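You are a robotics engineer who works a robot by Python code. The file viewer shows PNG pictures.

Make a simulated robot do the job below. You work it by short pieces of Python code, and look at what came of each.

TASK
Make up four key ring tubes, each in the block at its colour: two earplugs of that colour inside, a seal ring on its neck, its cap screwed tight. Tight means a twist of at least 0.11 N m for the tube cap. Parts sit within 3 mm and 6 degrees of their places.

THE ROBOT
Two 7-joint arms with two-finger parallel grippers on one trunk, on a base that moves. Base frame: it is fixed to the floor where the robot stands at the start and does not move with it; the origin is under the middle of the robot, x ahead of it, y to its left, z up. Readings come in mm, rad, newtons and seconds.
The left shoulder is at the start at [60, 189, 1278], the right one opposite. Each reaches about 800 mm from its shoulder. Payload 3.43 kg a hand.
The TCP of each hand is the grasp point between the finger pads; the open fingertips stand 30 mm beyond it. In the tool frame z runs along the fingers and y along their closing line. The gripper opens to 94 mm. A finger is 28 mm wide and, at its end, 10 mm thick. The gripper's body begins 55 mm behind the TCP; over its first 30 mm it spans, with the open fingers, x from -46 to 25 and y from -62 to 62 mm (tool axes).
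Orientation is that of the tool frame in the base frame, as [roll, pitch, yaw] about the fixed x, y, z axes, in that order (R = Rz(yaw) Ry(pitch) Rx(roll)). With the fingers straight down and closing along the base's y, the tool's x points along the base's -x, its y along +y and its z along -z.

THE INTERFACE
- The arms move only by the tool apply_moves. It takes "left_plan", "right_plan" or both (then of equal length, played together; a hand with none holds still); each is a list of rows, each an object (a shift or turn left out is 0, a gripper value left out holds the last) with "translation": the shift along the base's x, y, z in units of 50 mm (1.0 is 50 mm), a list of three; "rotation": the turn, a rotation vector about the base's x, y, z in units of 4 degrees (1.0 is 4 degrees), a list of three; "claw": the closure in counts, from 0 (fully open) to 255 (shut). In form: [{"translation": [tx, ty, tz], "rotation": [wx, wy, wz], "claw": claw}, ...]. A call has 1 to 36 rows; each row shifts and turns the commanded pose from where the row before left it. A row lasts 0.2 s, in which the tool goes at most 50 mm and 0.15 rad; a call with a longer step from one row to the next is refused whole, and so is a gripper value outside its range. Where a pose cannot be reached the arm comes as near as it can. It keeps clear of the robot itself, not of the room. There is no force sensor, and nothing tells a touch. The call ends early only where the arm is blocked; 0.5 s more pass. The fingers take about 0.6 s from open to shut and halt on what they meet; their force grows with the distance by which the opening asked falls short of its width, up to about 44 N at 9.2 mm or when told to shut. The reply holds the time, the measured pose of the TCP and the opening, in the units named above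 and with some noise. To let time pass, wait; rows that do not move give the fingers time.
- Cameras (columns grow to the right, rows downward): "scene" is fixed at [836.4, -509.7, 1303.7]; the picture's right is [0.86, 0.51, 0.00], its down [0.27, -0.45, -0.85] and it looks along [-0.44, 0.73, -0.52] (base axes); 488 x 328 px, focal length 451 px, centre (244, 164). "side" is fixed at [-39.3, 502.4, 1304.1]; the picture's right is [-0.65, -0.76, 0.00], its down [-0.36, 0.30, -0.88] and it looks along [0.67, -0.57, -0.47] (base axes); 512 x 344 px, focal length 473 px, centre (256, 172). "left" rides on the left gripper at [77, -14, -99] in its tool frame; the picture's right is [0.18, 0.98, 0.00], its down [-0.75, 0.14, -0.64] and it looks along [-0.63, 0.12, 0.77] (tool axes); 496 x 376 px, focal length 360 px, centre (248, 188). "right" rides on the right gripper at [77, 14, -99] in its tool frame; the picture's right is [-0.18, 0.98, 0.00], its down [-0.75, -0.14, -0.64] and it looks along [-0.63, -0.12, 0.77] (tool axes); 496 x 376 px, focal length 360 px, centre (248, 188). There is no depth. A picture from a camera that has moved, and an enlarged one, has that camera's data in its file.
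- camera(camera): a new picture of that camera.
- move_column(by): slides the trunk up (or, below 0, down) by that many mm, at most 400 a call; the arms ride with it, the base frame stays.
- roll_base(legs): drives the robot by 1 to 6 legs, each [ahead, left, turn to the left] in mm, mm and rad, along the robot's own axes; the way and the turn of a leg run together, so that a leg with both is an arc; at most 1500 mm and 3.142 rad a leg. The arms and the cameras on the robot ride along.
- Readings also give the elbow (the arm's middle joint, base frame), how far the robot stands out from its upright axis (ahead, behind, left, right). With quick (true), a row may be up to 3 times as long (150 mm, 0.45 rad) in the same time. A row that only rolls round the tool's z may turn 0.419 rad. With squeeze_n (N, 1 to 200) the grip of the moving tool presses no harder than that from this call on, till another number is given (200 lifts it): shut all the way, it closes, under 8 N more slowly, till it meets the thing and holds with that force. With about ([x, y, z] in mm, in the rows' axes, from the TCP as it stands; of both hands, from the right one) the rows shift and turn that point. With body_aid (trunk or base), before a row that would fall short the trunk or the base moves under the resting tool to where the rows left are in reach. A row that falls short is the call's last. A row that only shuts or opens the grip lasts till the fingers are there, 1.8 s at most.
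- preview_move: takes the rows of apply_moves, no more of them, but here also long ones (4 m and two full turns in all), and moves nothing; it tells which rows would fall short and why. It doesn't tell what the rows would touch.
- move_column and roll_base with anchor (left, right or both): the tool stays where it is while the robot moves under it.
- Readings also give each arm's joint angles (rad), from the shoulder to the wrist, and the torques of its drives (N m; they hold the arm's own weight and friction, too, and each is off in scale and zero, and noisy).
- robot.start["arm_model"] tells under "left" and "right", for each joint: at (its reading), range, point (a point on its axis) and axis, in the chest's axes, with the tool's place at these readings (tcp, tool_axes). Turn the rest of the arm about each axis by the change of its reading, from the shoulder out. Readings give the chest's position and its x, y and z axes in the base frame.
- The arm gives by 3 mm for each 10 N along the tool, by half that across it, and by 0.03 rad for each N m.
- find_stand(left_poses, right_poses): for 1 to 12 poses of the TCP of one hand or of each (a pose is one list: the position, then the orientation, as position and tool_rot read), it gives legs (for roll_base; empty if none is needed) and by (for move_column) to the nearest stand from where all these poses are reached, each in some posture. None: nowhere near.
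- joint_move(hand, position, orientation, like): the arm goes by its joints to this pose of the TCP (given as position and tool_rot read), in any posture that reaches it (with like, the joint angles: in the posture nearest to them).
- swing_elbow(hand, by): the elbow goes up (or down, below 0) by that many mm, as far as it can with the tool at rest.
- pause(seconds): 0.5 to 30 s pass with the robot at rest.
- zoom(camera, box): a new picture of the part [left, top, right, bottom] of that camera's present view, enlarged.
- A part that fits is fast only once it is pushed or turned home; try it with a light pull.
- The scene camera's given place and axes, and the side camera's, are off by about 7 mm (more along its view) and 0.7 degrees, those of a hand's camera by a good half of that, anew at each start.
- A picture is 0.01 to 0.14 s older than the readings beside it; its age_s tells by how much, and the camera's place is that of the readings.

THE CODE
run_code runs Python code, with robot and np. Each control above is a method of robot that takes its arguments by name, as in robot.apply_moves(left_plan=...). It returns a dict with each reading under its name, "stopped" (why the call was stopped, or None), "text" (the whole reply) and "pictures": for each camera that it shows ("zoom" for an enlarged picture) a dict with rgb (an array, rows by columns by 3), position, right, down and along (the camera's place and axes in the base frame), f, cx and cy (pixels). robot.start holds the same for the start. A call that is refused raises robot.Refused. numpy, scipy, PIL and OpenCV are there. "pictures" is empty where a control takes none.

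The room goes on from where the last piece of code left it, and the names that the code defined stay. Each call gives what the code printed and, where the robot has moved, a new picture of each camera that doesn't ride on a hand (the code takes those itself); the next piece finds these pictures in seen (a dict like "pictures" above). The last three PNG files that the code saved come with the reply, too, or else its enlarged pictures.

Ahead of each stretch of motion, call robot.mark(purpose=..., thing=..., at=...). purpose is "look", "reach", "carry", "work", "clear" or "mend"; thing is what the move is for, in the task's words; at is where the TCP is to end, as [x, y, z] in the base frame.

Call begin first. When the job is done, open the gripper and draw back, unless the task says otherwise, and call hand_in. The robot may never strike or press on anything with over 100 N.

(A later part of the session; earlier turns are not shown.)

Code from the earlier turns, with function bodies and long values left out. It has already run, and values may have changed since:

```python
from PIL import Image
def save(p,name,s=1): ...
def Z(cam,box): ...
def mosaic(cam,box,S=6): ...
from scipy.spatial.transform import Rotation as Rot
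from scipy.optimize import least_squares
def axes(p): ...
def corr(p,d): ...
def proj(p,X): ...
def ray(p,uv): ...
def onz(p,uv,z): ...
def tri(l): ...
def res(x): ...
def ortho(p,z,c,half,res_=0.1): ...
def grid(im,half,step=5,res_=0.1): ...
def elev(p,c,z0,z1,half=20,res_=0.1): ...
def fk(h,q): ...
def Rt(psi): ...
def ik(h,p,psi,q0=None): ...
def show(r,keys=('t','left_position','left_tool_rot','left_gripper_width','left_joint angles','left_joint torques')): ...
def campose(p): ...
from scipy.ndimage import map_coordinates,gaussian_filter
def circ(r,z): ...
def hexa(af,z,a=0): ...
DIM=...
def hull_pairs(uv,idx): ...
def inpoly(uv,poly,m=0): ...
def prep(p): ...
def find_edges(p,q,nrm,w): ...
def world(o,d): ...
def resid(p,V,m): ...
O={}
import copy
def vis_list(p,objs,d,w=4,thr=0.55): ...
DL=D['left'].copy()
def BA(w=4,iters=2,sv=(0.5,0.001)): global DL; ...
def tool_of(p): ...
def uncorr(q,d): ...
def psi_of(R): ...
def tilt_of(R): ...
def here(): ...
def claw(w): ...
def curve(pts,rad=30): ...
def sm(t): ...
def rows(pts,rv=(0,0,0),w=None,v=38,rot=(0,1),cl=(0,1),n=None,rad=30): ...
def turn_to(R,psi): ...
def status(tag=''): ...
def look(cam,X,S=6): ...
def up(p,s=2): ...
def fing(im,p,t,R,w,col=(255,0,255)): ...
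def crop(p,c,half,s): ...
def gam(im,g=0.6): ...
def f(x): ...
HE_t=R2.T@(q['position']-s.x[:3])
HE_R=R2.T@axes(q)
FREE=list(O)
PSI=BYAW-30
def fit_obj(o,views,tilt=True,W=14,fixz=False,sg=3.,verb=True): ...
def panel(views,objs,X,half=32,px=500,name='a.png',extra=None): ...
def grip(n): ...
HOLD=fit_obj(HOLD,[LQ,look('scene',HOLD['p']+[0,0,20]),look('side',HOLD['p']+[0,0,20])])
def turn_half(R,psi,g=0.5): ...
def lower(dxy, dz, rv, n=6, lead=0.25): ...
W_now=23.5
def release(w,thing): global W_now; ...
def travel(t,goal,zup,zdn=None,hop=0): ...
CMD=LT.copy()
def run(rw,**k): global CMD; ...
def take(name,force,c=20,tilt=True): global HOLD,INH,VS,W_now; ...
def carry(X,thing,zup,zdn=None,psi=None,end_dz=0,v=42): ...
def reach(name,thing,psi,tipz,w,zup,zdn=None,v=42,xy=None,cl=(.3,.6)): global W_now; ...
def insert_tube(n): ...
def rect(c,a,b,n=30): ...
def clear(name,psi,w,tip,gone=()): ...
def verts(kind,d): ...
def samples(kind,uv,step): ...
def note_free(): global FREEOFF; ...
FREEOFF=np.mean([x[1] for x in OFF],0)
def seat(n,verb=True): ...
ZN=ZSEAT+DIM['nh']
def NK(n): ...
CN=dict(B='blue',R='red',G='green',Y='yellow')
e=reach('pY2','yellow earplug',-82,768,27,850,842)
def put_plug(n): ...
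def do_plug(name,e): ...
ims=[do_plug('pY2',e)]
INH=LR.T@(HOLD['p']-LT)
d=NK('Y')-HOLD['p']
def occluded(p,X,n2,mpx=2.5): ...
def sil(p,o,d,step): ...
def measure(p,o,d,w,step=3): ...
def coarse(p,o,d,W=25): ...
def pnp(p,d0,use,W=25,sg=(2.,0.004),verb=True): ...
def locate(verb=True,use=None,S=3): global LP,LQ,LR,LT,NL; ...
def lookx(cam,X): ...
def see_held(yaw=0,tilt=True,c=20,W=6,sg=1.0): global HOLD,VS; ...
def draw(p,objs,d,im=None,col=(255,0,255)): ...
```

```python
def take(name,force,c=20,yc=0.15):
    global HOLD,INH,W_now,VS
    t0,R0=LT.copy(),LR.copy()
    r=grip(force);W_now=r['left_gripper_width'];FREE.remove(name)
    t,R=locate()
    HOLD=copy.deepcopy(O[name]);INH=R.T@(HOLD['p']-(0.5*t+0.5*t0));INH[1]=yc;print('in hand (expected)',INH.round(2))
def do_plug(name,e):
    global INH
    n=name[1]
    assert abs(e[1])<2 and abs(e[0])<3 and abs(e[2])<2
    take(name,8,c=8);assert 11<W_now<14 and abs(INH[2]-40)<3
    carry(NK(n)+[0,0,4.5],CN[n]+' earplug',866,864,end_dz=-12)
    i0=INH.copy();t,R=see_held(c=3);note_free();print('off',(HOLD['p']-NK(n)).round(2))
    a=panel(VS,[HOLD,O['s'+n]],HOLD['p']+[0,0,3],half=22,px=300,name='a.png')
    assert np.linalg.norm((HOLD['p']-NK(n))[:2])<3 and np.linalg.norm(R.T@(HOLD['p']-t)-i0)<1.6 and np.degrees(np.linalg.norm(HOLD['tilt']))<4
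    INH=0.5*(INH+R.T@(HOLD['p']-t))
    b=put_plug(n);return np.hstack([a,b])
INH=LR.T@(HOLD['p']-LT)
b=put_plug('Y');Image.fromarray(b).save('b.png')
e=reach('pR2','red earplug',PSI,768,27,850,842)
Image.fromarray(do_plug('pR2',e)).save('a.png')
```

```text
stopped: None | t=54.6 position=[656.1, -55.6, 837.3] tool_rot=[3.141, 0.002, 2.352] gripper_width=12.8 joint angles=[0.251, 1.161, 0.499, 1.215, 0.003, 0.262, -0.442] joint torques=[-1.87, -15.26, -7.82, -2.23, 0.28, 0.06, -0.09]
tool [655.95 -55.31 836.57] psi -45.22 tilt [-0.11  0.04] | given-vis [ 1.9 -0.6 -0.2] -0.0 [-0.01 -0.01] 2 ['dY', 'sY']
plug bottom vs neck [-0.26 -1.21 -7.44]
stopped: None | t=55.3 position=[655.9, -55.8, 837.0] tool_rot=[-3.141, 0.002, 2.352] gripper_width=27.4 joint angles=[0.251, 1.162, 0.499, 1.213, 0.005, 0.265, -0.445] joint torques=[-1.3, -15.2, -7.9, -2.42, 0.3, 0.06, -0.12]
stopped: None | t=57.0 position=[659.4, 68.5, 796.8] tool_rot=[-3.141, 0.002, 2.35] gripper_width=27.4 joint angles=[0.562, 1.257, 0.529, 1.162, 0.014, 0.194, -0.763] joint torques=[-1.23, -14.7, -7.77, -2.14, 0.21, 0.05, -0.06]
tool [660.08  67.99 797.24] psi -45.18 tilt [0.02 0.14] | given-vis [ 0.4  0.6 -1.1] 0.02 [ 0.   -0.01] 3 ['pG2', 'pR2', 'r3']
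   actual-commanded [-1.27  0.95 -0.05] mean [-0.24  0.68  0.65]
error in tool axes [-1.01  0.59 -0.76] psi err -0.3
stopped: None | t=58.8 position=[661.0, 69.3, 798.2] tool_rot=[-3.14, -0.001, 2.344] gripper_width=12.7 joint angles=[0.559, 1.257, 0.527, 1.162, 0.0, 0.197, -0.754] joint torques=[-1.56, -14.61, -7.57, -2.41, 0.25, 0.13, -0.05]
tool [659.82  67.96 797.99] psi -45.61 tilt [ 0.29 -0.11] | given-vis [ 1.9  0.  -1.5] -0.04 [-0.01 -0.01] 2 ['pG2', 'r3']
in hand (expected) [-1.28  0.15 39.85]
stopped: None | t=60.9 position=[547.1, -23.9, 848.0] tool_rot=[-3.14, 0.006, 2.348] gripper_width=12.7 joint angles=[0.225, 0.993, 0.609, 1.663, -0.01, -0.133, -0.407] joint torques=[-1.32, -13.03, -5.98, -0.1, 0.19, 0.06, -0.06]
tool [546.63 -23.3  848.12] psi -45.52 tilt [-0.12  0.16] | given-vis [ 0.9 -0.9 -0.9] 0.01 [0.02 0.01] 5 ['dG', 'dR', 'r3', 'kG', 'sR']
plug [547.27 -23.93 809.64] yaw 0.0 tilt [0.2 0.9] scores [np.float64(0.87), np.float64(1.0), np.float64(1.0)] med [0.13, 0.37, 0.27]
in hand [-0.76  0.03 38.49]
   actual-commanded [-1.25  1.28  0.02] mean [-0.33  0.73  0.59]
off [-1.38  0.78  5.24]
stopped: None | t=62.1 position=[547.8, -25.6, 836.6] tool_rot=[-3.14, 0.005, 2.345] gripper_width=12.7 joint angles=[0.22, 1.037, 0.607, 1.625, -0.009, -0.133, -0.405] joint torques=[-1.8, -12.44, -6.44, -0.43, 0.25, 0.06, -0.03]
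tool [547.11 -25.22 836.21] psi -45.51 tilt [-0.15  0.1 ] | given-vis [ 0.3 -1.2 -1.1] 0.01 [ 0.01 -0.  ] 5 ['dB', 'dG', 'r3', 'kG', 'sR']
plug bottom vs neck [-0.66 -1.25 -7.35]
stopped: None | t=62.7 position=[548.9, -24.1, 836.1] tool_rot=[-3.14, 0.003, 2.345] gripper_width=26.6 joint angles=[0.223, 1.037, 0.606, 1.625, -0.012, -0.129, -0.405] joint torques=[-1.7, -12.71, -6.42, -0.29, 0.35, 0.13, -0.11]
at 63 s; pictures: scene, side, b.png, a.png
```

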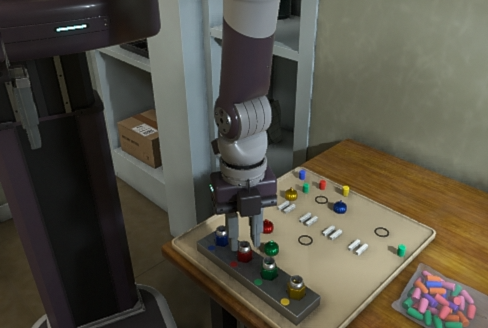

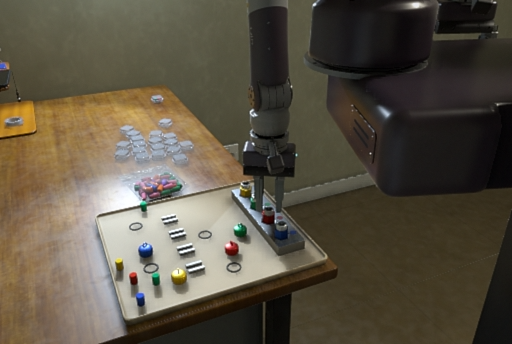

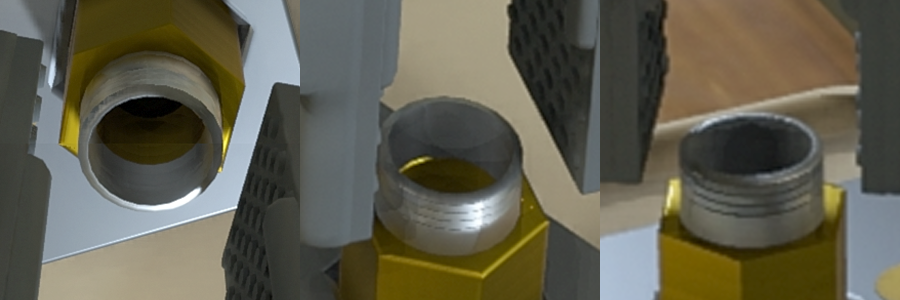

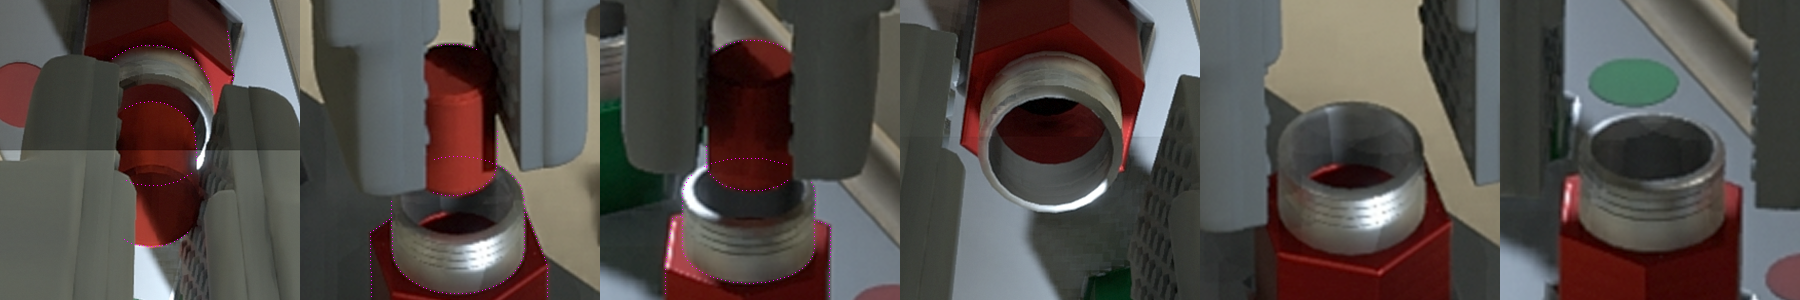

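```python
SET=[np.array([-0.17,-0.67,1.0]),np.array([-0.65,-0.3,0.4]),np.array([-1.3,-0.1,0.2])]
def put_plug(n):
    cur=LT-CMD;so=np.mean(SET[-8:],0)
    exp=HOLD['p']+0.8*(so-cur)
    dxy=NK(n)[:2]-exp[:2];ztcp=exp[2]+INH[2]
    r=run(lower(dxy,ZN+32.3-ztcp,np.zeros(3),n=4,lead=0.2))
    t,R=locate();X=t+R@INH;SET.append(t-CMD);print('plug bottom vs neck',(X-NK(n)).round(2),'a-c',SET[-1].round(2))
    assert X[2]<ZN-5 and np.linalg.norm((X-NK(n))[:2])<2.2
    release(27,CN[n]+' earplug')
    locate(verb=False);print('   after release a-c',(LT-CMD).round(2))
    vs=[LQ,look('scene',NK(n)),look('side',NK(n))];return panel(vs,[],NK(n),half=20,px=300,name=None)
e=reach('pR1','red earplug',PSI,768,26,852,842,v=48)
Image.fromarray(draw(LQ,[O[n] for n in FREE],DIM)).save('b.png')
Image.fromarray(do_plug('pR1',e)).save('a.png')
```

```text
stopped: None | t=65.4 position=[579.1, 254.9, 797.9] tool_rot=[-3.138, 0.003, 2.345] gripper_width=26.6 joint angles=[1.115, 1.161, 0.642, 1.262, 0.058, 0.075, -1.367] joint torques=[-1.45, -14.02, -7.16, -1.11, 0.19, 0.1, -0.03]
tool [577.85 254.93 797.65] psi -45.55 tilt [-0.07  0.22] | given-vis [ 1.8 -0.1 -1.5] -0.01 [ 0.01 -0.02] 4 ['pG1', 'pR1', 'r2', 'kY']
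   actual-commanded [ 0.75 -1.31  0.25] mean [-0.23  0.58  0.59]
error in tool axes [ 2.21  0.66 -0.36] psi err 0.07
stopped: None | t=66.5 position=[577.4, 256.6, 797.2] tool_rot=[3.138, 0.004, 2.346] gripper_width=12.6 joint angles=[1.115, 1.159, 0.641, 1.269, 0.038, 0.066, -1.346] joint torques=[-1.95, -12.78, -6.96, -1.44, 0.24, 0.05, -0.07]
tool [577.99 255.27 798.42] psi -45.56 tilt [-0.32 -0.01] | given-vis [ 0.6 -0.3  0.2] 0.0 [ 0.01 -0.01] 2 ['pG1', 'kY']
in hand (expected) [ 2.28  0.15 40.28]
stopped: None | t=69.6 position=[552.3, -27.7, 848.1] tool_rot=[-3.141, 0.004, 2.348] gripper_width=12.6 joint angles=[0.22, 0.972, 0.644, 1.616, -0.024, -0.094, -0.389] joint torques=[-1.14, -12.33, -6.69, -0.64, 0.28, 0.04, -0.03]
tool [551.49 -27.2  848.53] psi -45.5 tilt [0.02 0.09] | given-vis [ 1.3  0.  -0. ] 0.01 [ 0.02 -0.01] 5 ['dG', 'dR', 'r3', 'kG', 'sR']
plug [550.22 -25.76 807.64] yaw 0.0 tilt [0.8 0.8] scores [np.float64(0.95), np.float64(1.0), np.float64(1.0)] med [0.2, 0.39, 0.19]
in hand [ 1.96  0.15 40.88]
   actual-commanded [ 1.12 -0.17 -0.05] mean [-0.14  0.56  0.51]
off [ 1.57 -1.05  3.25]
stopped: None | t=70.7 position=[551.7, -26.2, 836.9] tool_rot=[-3.141, 0.004, 2.348] gripper_width=12.6 joint angles=[0.223, 1.011, 0.646, 1.587, -0.024, -0.105, -0.391] joint torques=[-1.53, -12.45, -6.27, -0.59, 0.31, 0.01, -0.06]
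tool [550.37 -25.69 837.05] psi -45.53 tilt [0.17 0.11] | given-vis [ 0.3 -1.6 -1.3] -0.02 [ 0.02 -0.  ] 4 ['dG', 'dR', 'kG', 'sR']
plug bottom vs neck [ 0.23  0.56 -7.93] a-c [0.1  0.14 0.46]
stopped: None | t=71.4 position=[551.6, -26.4, 837.1] tool_rot=[-3.139, 0.004, 2.348] gripper_width=26.8 joint angles=[0.223, 1.011, 0.646, 1.587, -0.03, -0.103, -0.386] joint torques=[-1.84, -12.54, -6.2, -0.53, 0.3, 0.18, -0.09]
   after release a-c [-0.02  0.08  0.49]
at 71 s; pictures: scene, side, b.png, a.png
```

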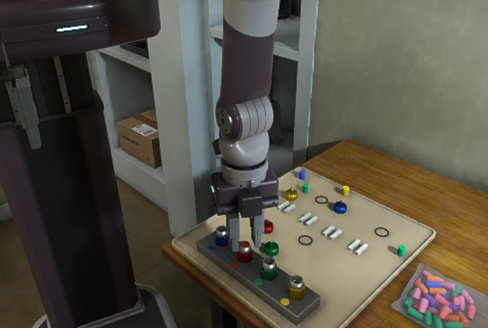

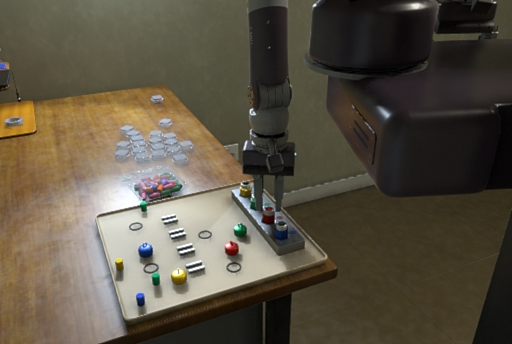

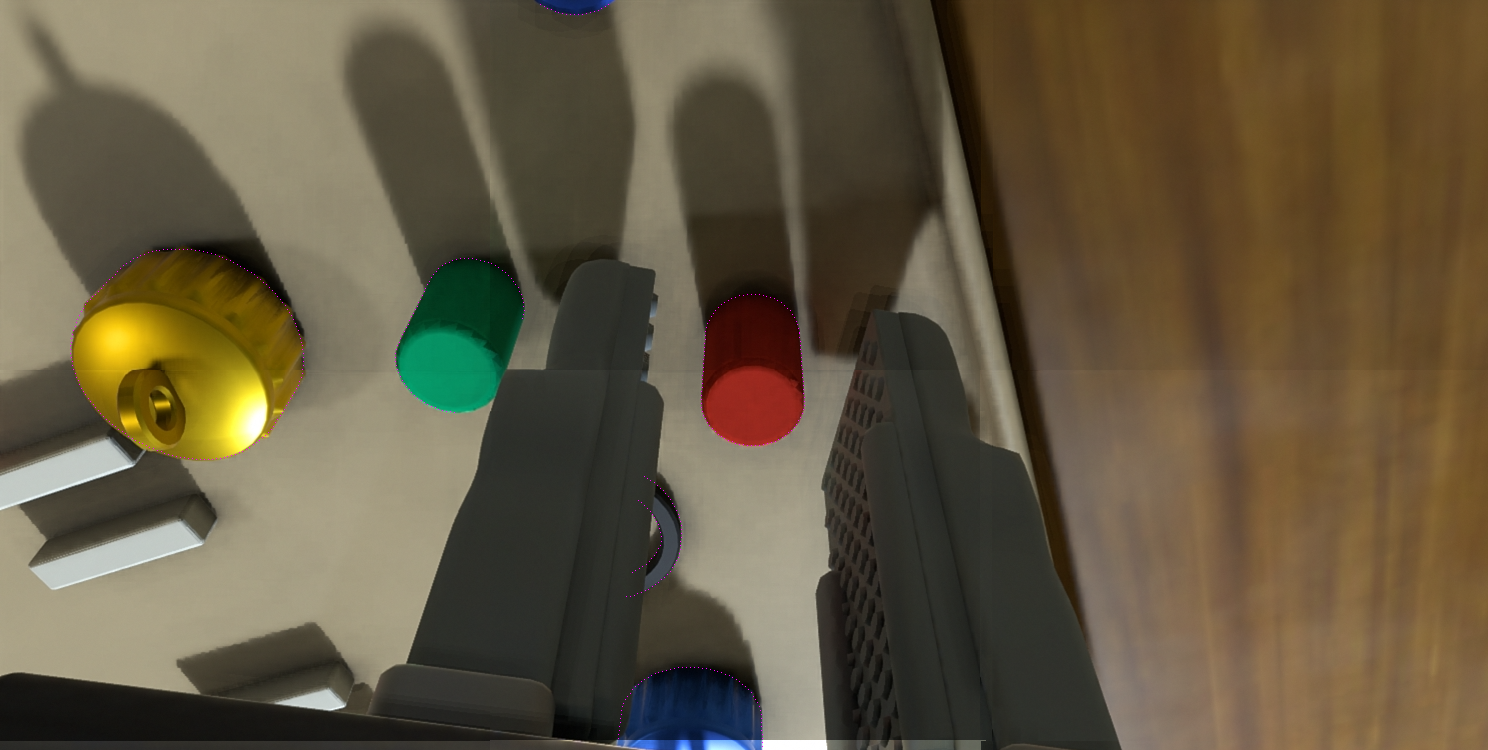

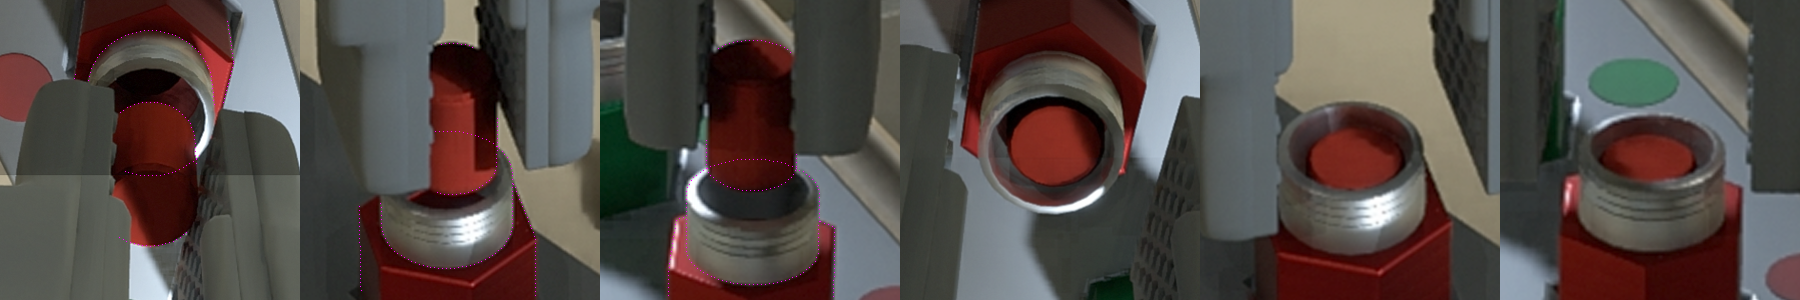

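```python
e=reach('pY1','yellow earplug',PSI,768,27,852,842,v=48)
ims=[do_plug('pY1',e)]
e=reach('pB1','blue earplug',PSI,768,27,852,842,v=48)
ims.append(do_plug('pB1',e))
Image.fromarray(np.vstack(ims)).save('a.png')
```

```text
stopped: None | t=74.0 position=[625.7, 259.0, 798.2] tool_rot=[-3.136, 0.001, 2.348] gripper_width=26.8 joint angles=[1.061, 1.255, 0.497, 1.176, 0.012, 0.216, -1.265] joint torques=[-1.74, -15.3, -7.47, -2.02, 0.17, 0.04, -0.03]
tool [626.18 257.8  798.67] psi -45.51 tilt [0.17 0.24] | given-vis [ 0.   0.3 -0.9] -0.03 [ 0.01 -0.01] 3 ['pG1', 'pY1', 'r2']
   actual-commanded [-0.85 -0.41  1.18] mean [-0.23  0.51  0.55]
error in tool axes [0.2  1.19 0.66] psi err 0.02
stopped: None | t=76.1 position=[626.1, 259.3, 798.7] tool_rot=[-3.14, -0.001, 2.353] gripper_width=12.6 joint angles=[1.059, 1.253, 0.497, 1.178, -0.002, 0.215, -1.244] joint torques=[-1.96, -14.56, -7.89, -2.46, 0.29, 0.15, -0.05]
tool [626.54 258.34 799.19] psi -45.12 tilt [0.14 0.08] | given-vis [ 1.   0.6 -1.2] -0.02 [-0.  0.] 3 ['pG1', 'r2', 'kB']
in hand (expected) [ 0.09  0.15 41.17]
stopped: None | t=79.3 position=[657.3, -54.9, 848.9] tool_rot=[3.141, 0.001, 2.346] gripper_width=12.6 joint angles=[0.25, 1.103, 0.503, 1.26, 0.002, 0.272, -0.445] joint torques=[-1.68, -15.4, -8.36, -2.03, 0.23, 0.05, -0.08]
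tool [655.81 -55.51 849.34] psi -45.61 tilt [0.   0.12] | given-vis [ 1.9 -0.4 -1.7] 0.0 [-0.01 -0.01] 2 ['dY', 'sY']
plug [655.9  -55.35 809.23] yaw -0.0 tilt [1.4 1.1] scores [np.float64(0.91), np.float64(0.99), np.float64(0.98)] med [0.17, 0.31, 0.61]
in hand [ 0.11  0.24 40.11]
   actual-commanded [-0.98 -0.78 -0.18] mean [-0.25  0.37  0.49]
off [-0.7  -1.3   4.83]
stopped: None | t=80.4 position=[658.4, -54.0, 835.5] tool_rot=[3.141, 0.0, 2.346] gripper_width=12.6 joint angles=[0.255, 1.148, 0.496, 1.223, 0.002, 0.271, -0.45] joint torques=[-1.36, -15.2, -8.3, -2.32, 0.29, 0.0, -0.08]
tool [657.63 -54.46 836.03] psi -45.46 tilt [0.   0.08] | given-vis [ 1.8 -0.8 -0.9] -0.0 [-0.   -0.01] 2 ['dY', 'sY']
plug bottom vs neck [ 1.1  -0.26 -9.01] a-c [ 0.52 -0.6   0.24]
stopped: None | t=81.0 position=[658.1, -53.5, 835.3] tool_rot=[-3.14, 0.0, 2.346] gripper_width=27.6 joint angles=[0.257, 1.148, 0.496, 1.223, 0.003, 0.272, -0.452] joint torques=[-1.57, -14.78, -8.13, -2.5, 0.29, 0.17, -0.08]
   after release a-c [0.38 0.05 0.23]
stopped: None | t=84.1 position=[522.3, 271.9, 796.1] tool_rot=[-3.14, -0.001, 2.345] gripper_width=27.6 joint angles=[1.246, 1.044, 0.846, 1.255, -0.349, -0.003, -1.089] joint torques=[-1.59, -13.17, -6.28, -1.21, 0.27, 0.19, -0.05]
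tool [523.18 271.17 796.68] psi -45.57 tilt [0.1  0.19] | given-vis [ 0.5  0.1 -1.3] -0.02 [-0.01 -0.  ] 4 ['pB1', 'pG1', 'r2', 'kY']
   actual-commanded [-0.53 -0.49 -0.82] mean [-0.39  0.33  0.38]
error in tool axes [ 0.41  0.8  -1.32] psi err 0.09
stopped: None | t=85.9 position=[524.9, 271.8, 797.6] tool_rot=[3.14, 0.0, 2.345] gripper_width=12.8 joint angles=[1.244, 1.028, 0.874, 1.237, -0.349, -0.002, -1.087] joint torques=[-1.42, -12.5, -6.66, -1.14, 0.27, 0.15, -0.05]
tool [523.45 271.79 798.4 ] psi -45.6 tilt [-0.06 -0.05] | given-vis [ 0.1  0.5 -1.4] -0.0 [ 0.01 -0.01] 1 ['kY']
in hand (expected) [ 0.29  0.15 39.79]
stopped: None | t=88.9 position=[495.1, -10.0, 848.3] tool_rot=[-3.14, 0.003, 2.346] gripper_width=12.8 joint angles=[0.199, 0.45, 1.52, 1.155, 0.101, 0.012, -0.492] joint torques=[-1.75, -8.75, -5.89, -1.25, 0.24, 0.1, -0.06]
tool [495.78  -9.92 848.55] psi -45.55 tilt [0.04 0.09] | given-vis [ 0.4 -1.1 -0.6] -0.04 [0.02 0.01] 6 ['dB', 'dR', 'r3', 'kR', 'kG', 'sB']
plug [495.76  -9.87 808.2 ] yaw 0.0 tilt [0.8 1.1] scores [np.float64(0.93), np.float64(1.0), np.float64(0.98)] med [0.19, 0.38, 0.23]
in hand [ 0.08  0.08 40.35]
   actual-commanded [0.54 0.01 0.24] mean [-0.37  0.28  0.35]
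off [ 1.01 -0.59  3.8 ]
stopped: None | t=90.2 position=[496.6, -9.8, 837.4] tool_rot=[3.14, 0.002, 2.345] gripper_width=12.8 joint angles=[0.201, 0.576, 1.414, 1.199, 0.042, -0.049, -0.436] joint torques=[-1.63, -10.28, -5.98, -0.36, 0.33, 0.02, -0.11]
tool [495.45  -8.49 836.97] psi -45.51 tilt [-0.06 -0.13] | given-vis [ 0.4 -0.9  0.6] -0.02 [-0.02 -0.  ] 6 ['dB', 'dR', 'r3', 'kR', 'kG', 'sB']
plug bottom vs neck [ 0.7   1.1  -7.49] a-c [0.55 0.59 0.41]
stopped: None | t=90.7 position=[496.6, -10.3, 837.6] tool_rot=[3.14, 0.0, 2.345] gripper_width=27.6 joint angles=[0.199, 0.576, 1.412, 1.199, 0.042, -0.045, -0.435] joint torques=[-1.48, -10.18, -5.65, -0.8, 0.26, 0.1, -0.08]
   after release a-c [0.53 0.18 0.69]
at 91 s; pictures: scene, side, a.png
```

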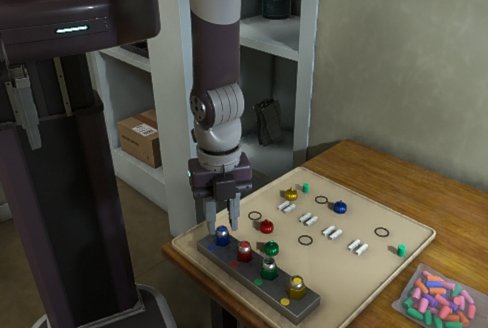

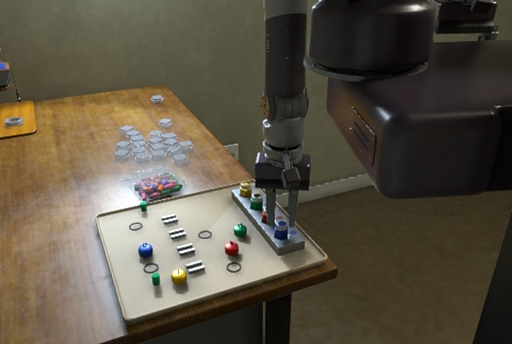

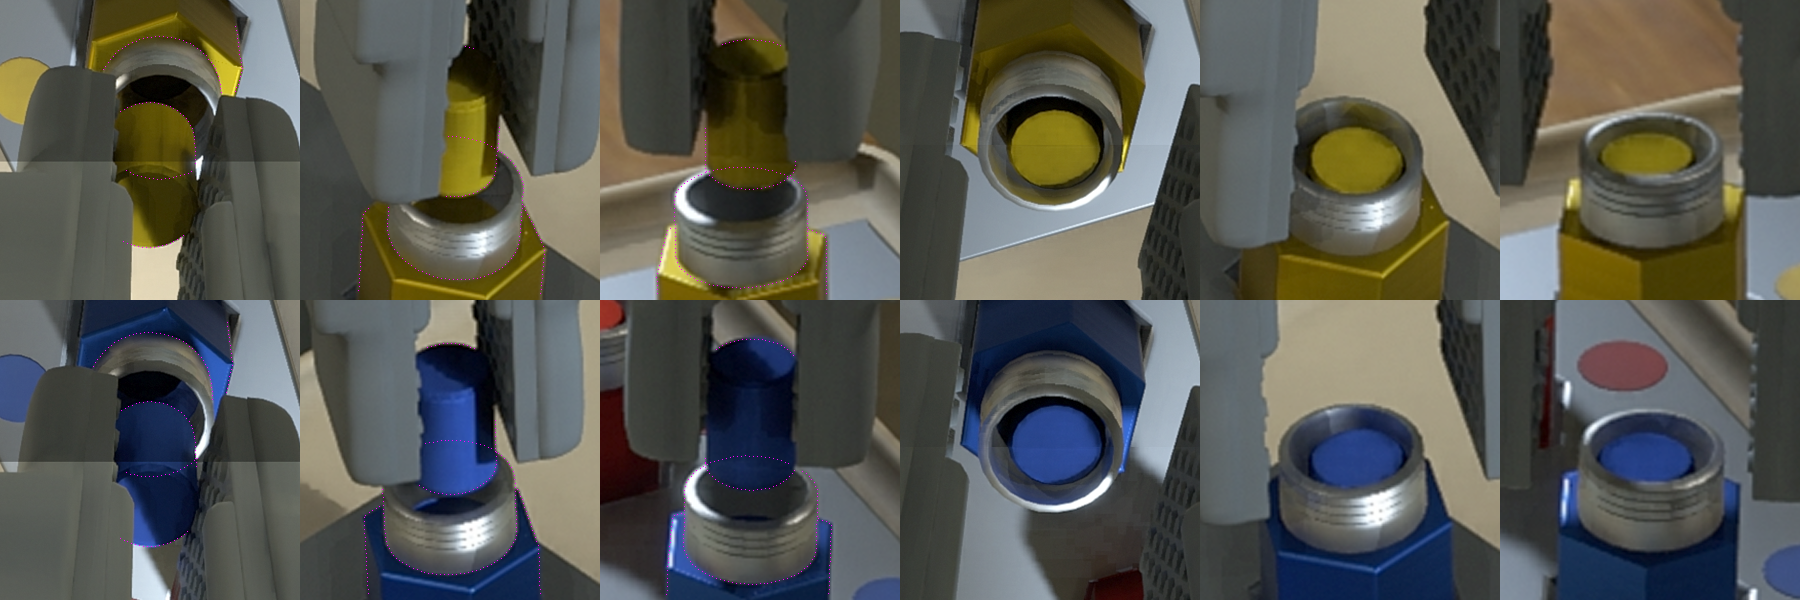

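```python
_F=FREE;FREE=[n for n in _F if n[0]!='s'];print([(ps,)+clear('pG1',ps,26,768) for ps in(-120,-110,-105,-100,-95,-90)]);FREE=_F
e=reach('pG1','green earplug',-104,768,26,852,842,v=48)
Image.fromarray(draw(LQ,[O[n] for n in FREE],DIM)).save('b.png')
ims=[do_plug('pG1',e)]
e=reach('pG2','green earplug',PSI,768,27,852,842,v=48)
ims.append(do_plug('pG2',e))
Image.fromarray(np.vstack(ims)).save('a.png')
```

```text
[(-120, 10.8, 'kY'), (-110, 10.5, 'kY'), (-105, 9.9, 'kY'), (-100, 9.0, 'kY'), (-95, 7.9, 'kY'), (-90, 6.4, 'kY')]
stopped: None | t=95.4 position=[551.5, 228.0, 798.0] tool_rot=[-3.141, 0.001, 1.326] gripper_width=28.0 joint angles=[1.08, 1.033, 0.841, 1.272, -0.419, -0.005, -1.874] joint torques=[-1.49, -12.8, -6.4, -1.15, 0.28, 0.06, -0.07]
tool [550.8  227.96 798.3 ] psi -104.04 tilt [0.01 0.14] | given-vis [ 1.5 -0.6 -1.4] -0.03 [-0.01 -0.  ] 4 ['pG1', 'r2', 'kB', 'kY']
   actual-commanded [-0.36 -0.39  0.65] mean [-0.34  0.2   0.27]
error in tool axes [ 0.65 -0.17  0.3 ] psi err 0.04
stopped: None | t=97.2 position=[551.1, 228.3, 798.3] tool_rot=[-3.14, 0.001, 1.326] gripper_width=12.8 joint angles=[1.08, 1.03, 0.845, 1.269, -0.419, 0.0, -1.873] joint torques=[-1.48, -12.08, -6.56, -0.94, 0.28, 0.06, -0.07]
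tool [550.76 227.86 798.33] psi -103.99 tilt [0.09 0.04] | given-vis [ 0.6 -0.4 -0.9] -0.0 [ 0.   -0.01] 2 ['r2', 'kB']
in hand (expected) [ 0.74  0.15 40.56]
stopped: None | t=100.9 position=[604.0, -40.3, 847.7] tool_rot=[-3.141, 0.005, 2.35] gripper_width=12.8 joint angles=[0.241, 0.939, 0.714, 1.367, 0.01, 0.117, -0.442] joint torques=[-1.46, -13.89, -7.54, -1.32, 0.25, 0.02, -0.05]
tool [603.73 -40.03 848.98] psi -45.39 tilt [-0.12  0.1 ] | given-vis [ 0.9 -0.5 -1.3] -0.02 [ 0.02 -0.01] 3 ['dG', 'dY', 'sG']
plug [603.63 -39.45 808.89] yaw 0.0 tilt [0.9 0.1] scores [np.float64(0.83), np.float64(1.0), np.float64(0.94)] med [0.2, 0.42, 0.58]
in hand [ 0.59  0.33 40.09]
   actual-commanded [ 0.56  0.3  -0.21] mean [-0.26  0.23  0.21]
off [1.21 0.05 4.49]
stopped: None | t=101.9 position=[603.3, -38.6, 836.4] tool_rot=[-3.141, 0.005, 2.35] gripper_width=12.8 joint angles=[0.241, 0.981, 0.714, 1.335, 0.009, 0.106, -0.442] joint torques=[-1.5, -14.03, -7.33, -1.32, 0.33, 0.04, -0.1]
tool [602.66 -39.66 836.36] psi -45.4 tilt [-0.14  0.07] | given-vis [ 1.8  0.3 -1.7] -0.01 [ 0.01 -0.02] 3 ['dG', 'dY', 'sG']
plug bottom vs neck [ 0.04  0.43 -8.36] a-c [0.13 0.35 0.22]
stopped: None | t=102.5 position=[602.9, -38.3, 836.4] tool_rot=[-3.141, 0.005, 2.35] gripper_width=27.6 joint angles=[0.243, 0.981, 0.714, 1.337, 0.014, 0.106, -0.447] joint torques=[-1.6, -13.4, -7.25, -1.66, 0.25, 0.11, -0.06]
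   after release a-c [-0.2   0.74  0.11]
stopped: None | t=104.7 position=[772.6, 131.9, 798.1] tool_rot=[-3.139, 0.003, 2.35] gripper_width=27.6 joint angles=[0.7, 1.597, 0.232, 0.641, 0.005, 0.67, -0.894] joint torques=[-1.75, -17.31, -9.02, -3.88, 0.22, 0.09, -0.02]
tool [771.94 131.98 797.75] psi -45.41 tilt [0.06 0.19] | given-vis [ 0.2 -0.1 -0.6] 0.0 [ 0.01 -0.  ] 1 ['pG2']
   actual-commanded [-0.26 -0.78 -0.04] mean [-0.23 -0.05  0.12]
error in tool axes [ 0.72  0.71 -0.25] psi err -0.08
stopped: None | t=106.6 position=[772.3, 132.8, 798.0] tool_rot=[-3.138, -0.002, 2.348] gripper_width=12.9 joint angles=[0.698, 1.607, 0.225, 0.632, 0.002, 0.679, -0.89] joint torques=[-1.74, -16.8, -9.62, -4.31, 0.28, 0.12, -0.11]
tool [772.2  132.55 797.42] psi -45.56 tilt [0.18 0.03] | given-vis [ 1.3 -0.5 -1.7] 0.0 [-0. -0.] 0 []
in hand (expected) [ 0.54  0.15 39.83]
stopped: None | t=109.5 position=[603.0, -39.2, 848.3] tool_rot=[3.138, -0.002, 2.347] gripper_width=12.9 joint angles=[0.239, 0.934, 0.73, 1.354, -0.03, 0.122, -0.4] joint torques=[-0.94, -13.29, -7.8, -1.88, 0.29, 0.03, -0.07]
tool [602.76 -39.57 848.42] psi -45.43 tilt [ 0.01 -0.27] | given-vis [ 1.   0.6 -1.1] -0.02 [ 0.02 -0.02] 3 ['dG', 'dY', 'sG']
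plug [602.4  -38.94 809.48] yaw 0.0 tilt [0.8 1. ] scores [np.float64(0.85), np.float64(1.0), np.float64(0.94)] med [0.16, 0.35, 0.39]
in hand [ 0.56  0.06 38.94]
   actual-commanded [-0.16  0.37 -0.2 ] mean [-0.23 -0.12  0.06]
off [-0.02  0.56  5.08]
stopped: None | t=110.6 position=[603.5, -39.9, 836.4] tool_rot=[3.138, -0.002, 2.349] gripper_width=12.9 joint angles=[0.237, 0.976, 0.728, 1.321, -0.033, 0.115, -0.394] joint torques=[-1.61, -13.61, -7.67, -1.71, 0.2, 0.12, -0.07]
tool [602.26 -39.82 836.1 ] psi -45.42 tilt [-0.03 -0.23] | given-vis [ 2.1  0.5 -1.5] -0.01 [ 0.01 -0.02] 3 ['dG', 'dY', 'sG']
plug bottom vs neck [-0.45  0.3  -7.69] a-c [-0.65  0.31  0.14]
stopped: None | t=111.3 position=[603.3, -40.3, 836.4] tool_rot=[3.139, -0.002, 2.349] gripper_width=26.7 joint angles=[0.236, 0.976, 0.728, 1.321, -0.03, 0.117, -0.398] joint torques=[-1.52, -13.33, -7.59, -1.9, 0.23, 0.15, -0.06]
   after release a-c [-0.87 -0.1   0.03]
at 111 s; pictures: scene, side, b.png, a.png
```

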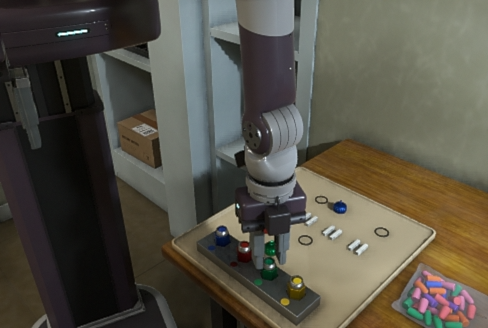

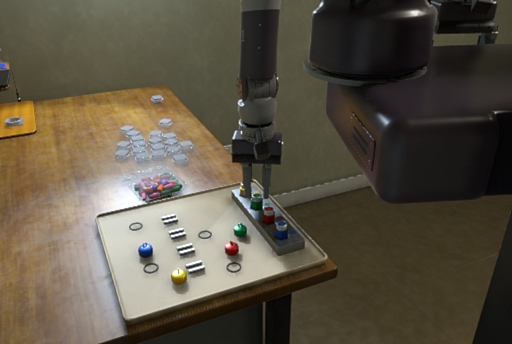

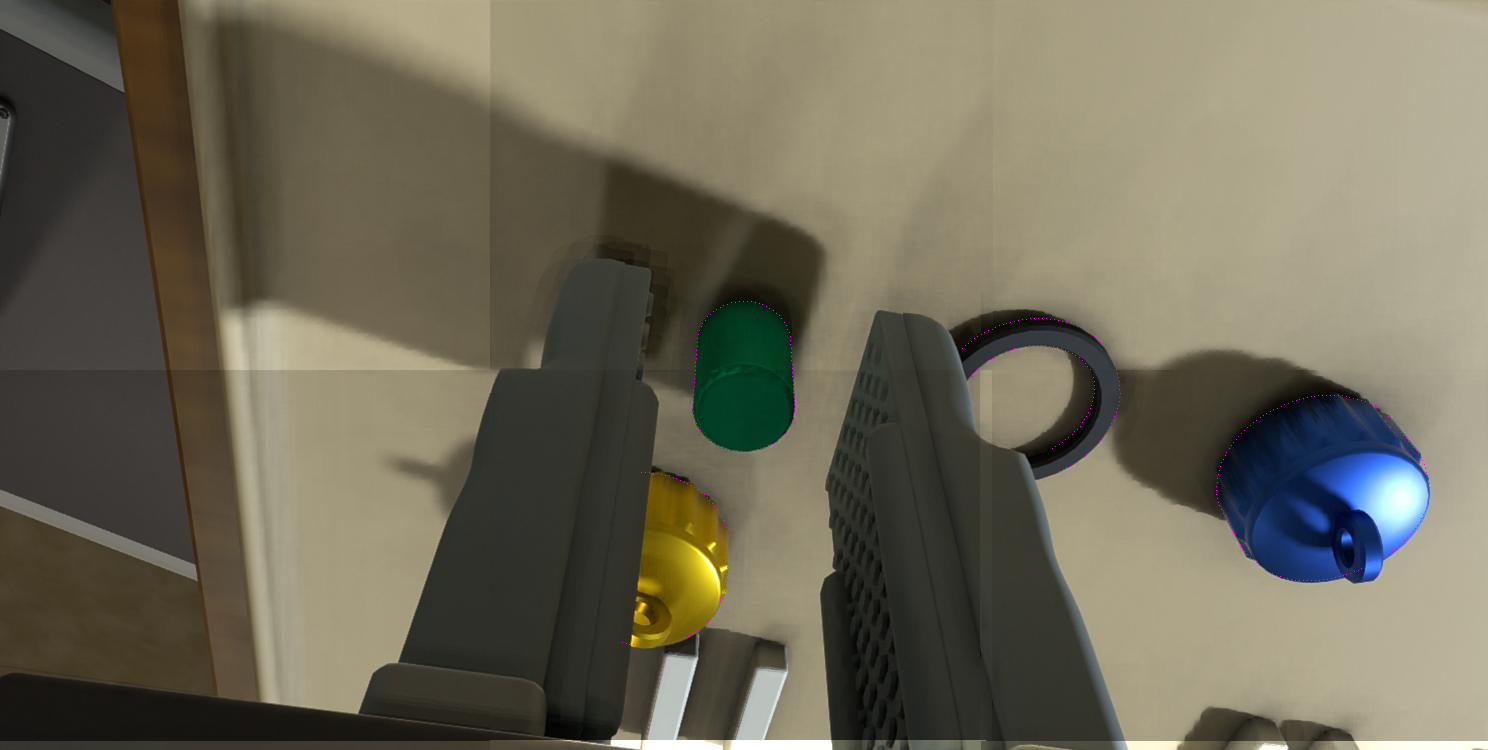

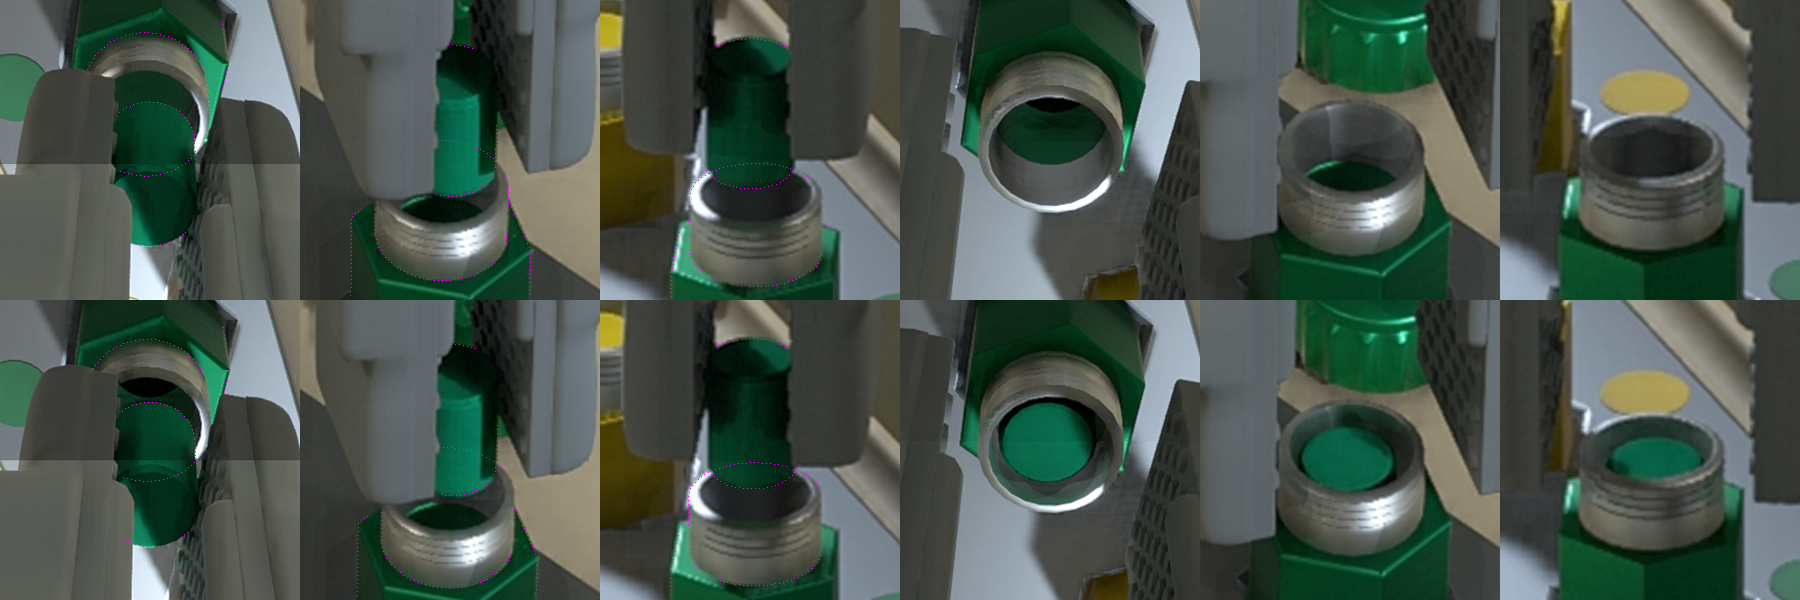

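```python
e=reach('r1','seal ring',PSI,760.3,38,850,835,v=46)
o=O['r1'];VS=[LQ,lookx('scene',o['p']),lookx('side',o['p'])]
def ex(im,q): fing(im,q,LT,LR,W_now+1.5,(0,255,0))
panel(VS,[o],o['p'],half=34,px=600,extra=ex)
HZ=corr(mosaic('left',[190,85,310,175],S=6),np.r_[axes(LP).T@(LQ['position']-LP['position']),Rot.from_matrix(axes(LP).T@axes(LQ)).as_rotvec()])
Image.fromarray(np.hstack([grid(gam(ortho(HZ,z,o['p'],15,0.04)),15,1,0.04) for z in(757.75,760.1)])).save('b.png')
```

```text
stopped: None | t=113.4 position=[497.4, 104.0, 791.8] tool_rot=[-3.141, 0.003, 2.347] gripper_width=37.9 joint angles=[0.684, 0.648, 1.672, 0.826, -0.241, -0.005, -0.634] joint torques=[-1.76, -9.24, -4.87, -1.15, 0.33, 0.13, -0.03]
tool [496.56 102.79 791.69] psi -45.46 tilt [ 0.04 -0.02] | given-vis [ 0.1 -0.4 -0.3] -0.01 [ 0. -0.] 3 ['r1', 'kR', 'kY']
   actual-commanded [-1.49  0.07  1.46] mean [-0.24 -0.19  0.19]
error in tool axes [-1.03  0.77  1.39] psi err -0.02
at 113 s; pictures: scene, side, a.png, b.png
```

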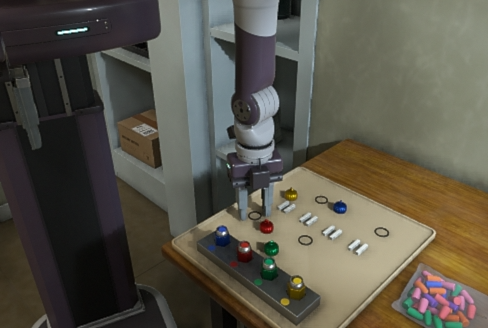

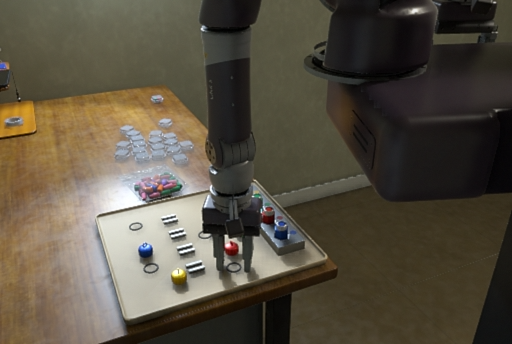

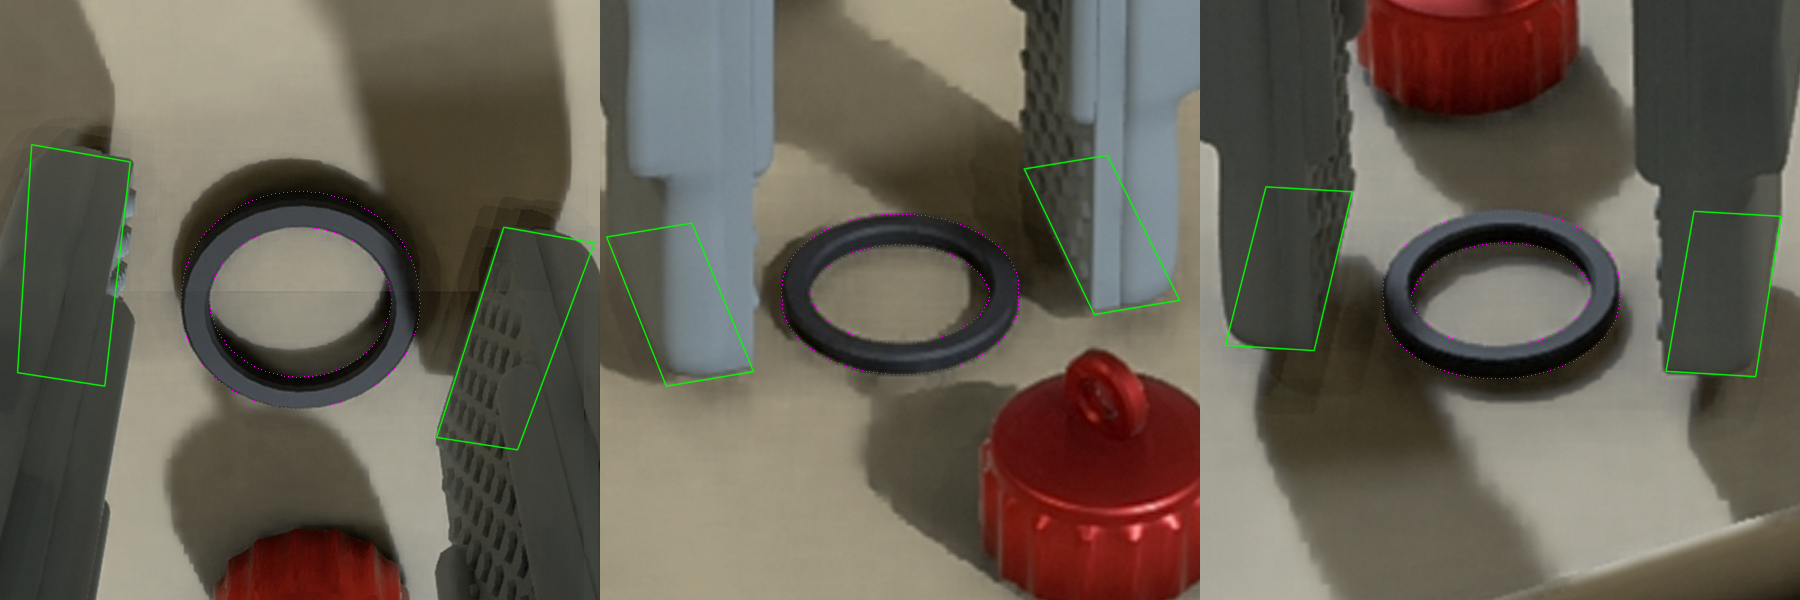

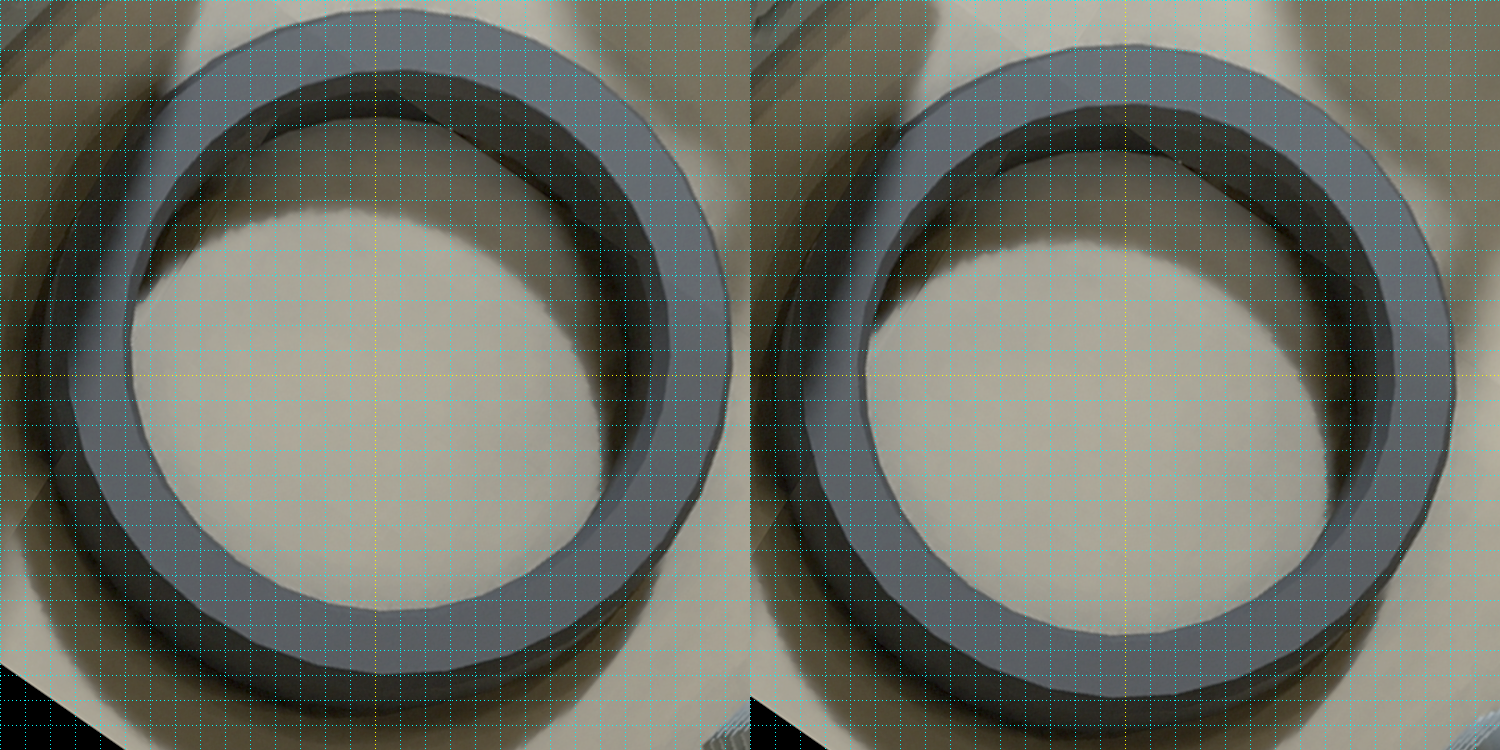

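```python
r=run(rows([np.zeros(3),[0.6,-0.1,-3.8]],n=2));t,R=locate();print('tips z',t[2]-30,'a-c',(t-CMD).round(2),'err',(R.T@(O['r1']['p']-t)).round(2))
assert t[2]-30<758.4
take('r1',8,yc=0.1)
t,R=see_held(c=0);panel(VS,[HOLD],HOLD['p'],half=28,px=600,extra=ex);
```

```text
stopped: None | t=114.2 position=[498.6, 102.9, 788.0] tool_rot=[-3.141, 0.001, 2.347] gripper_width=37.6 joint angles=[0.681, 0.674, 1.665, 0.801, -0.239, 0.0, -0.632] joint torques=[-1.38, -8.71, -5.07, -1.44, 0.26, -0.17, -0.09]
tool [497.8  102.45 787.88] psi -45.45 tilt [-0.02 -0.05] | given-vis [ 1.2 -1.  -0.4] 0.0 [ 0. -0.] 2 ['r1', 'kR']
tips z 757.8763879965437 a-c [-0.86 -0.17  1.44] err [ 0.08  0.1  30.12]
stopped: None | t=115.1 position=[499.0, 103.3, 788.0] tool_rot=[-3.141, -0.002, 2.349] gripper_width=26.5 joint angles=[0.681, 0.674, 1.663, 0.803, -0.241, 0.003, -0.632] joint torques=[-2.09, -8.87, -4.07, -1.26, 0.29, 0.07, -0.05]
tool [498.15 103.16 788.23] psi -45.49 tilt [ 0.2 -0. ] | given-vis [ 0.8 -0.8 -0.8] -0.01 [ 0.01 -0.  ] 2 ['kR', 'kY']
in hand (expected) [-0.12  0.1  30.3 ]
tool [498.15 103.16 788.23] psi -45.49 tilt [ 0.2 -0. ] | given-vis [ 0.8 -0.8 -0.8] -0.01 [ 0.01 -0.  ] 2 ['kR', 'kY']
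ring [498.38 103.09 757.72] yaw 0.0 tilt [-0.  -0.1] scores [np.float64(0.72), np.float64(0.97), np.float64(0.97)] med [0.23, 0.19, 0.21]
in hand [-0.29  0.19 30.51]
at 115 s; pictures: scene, side, a.png
```

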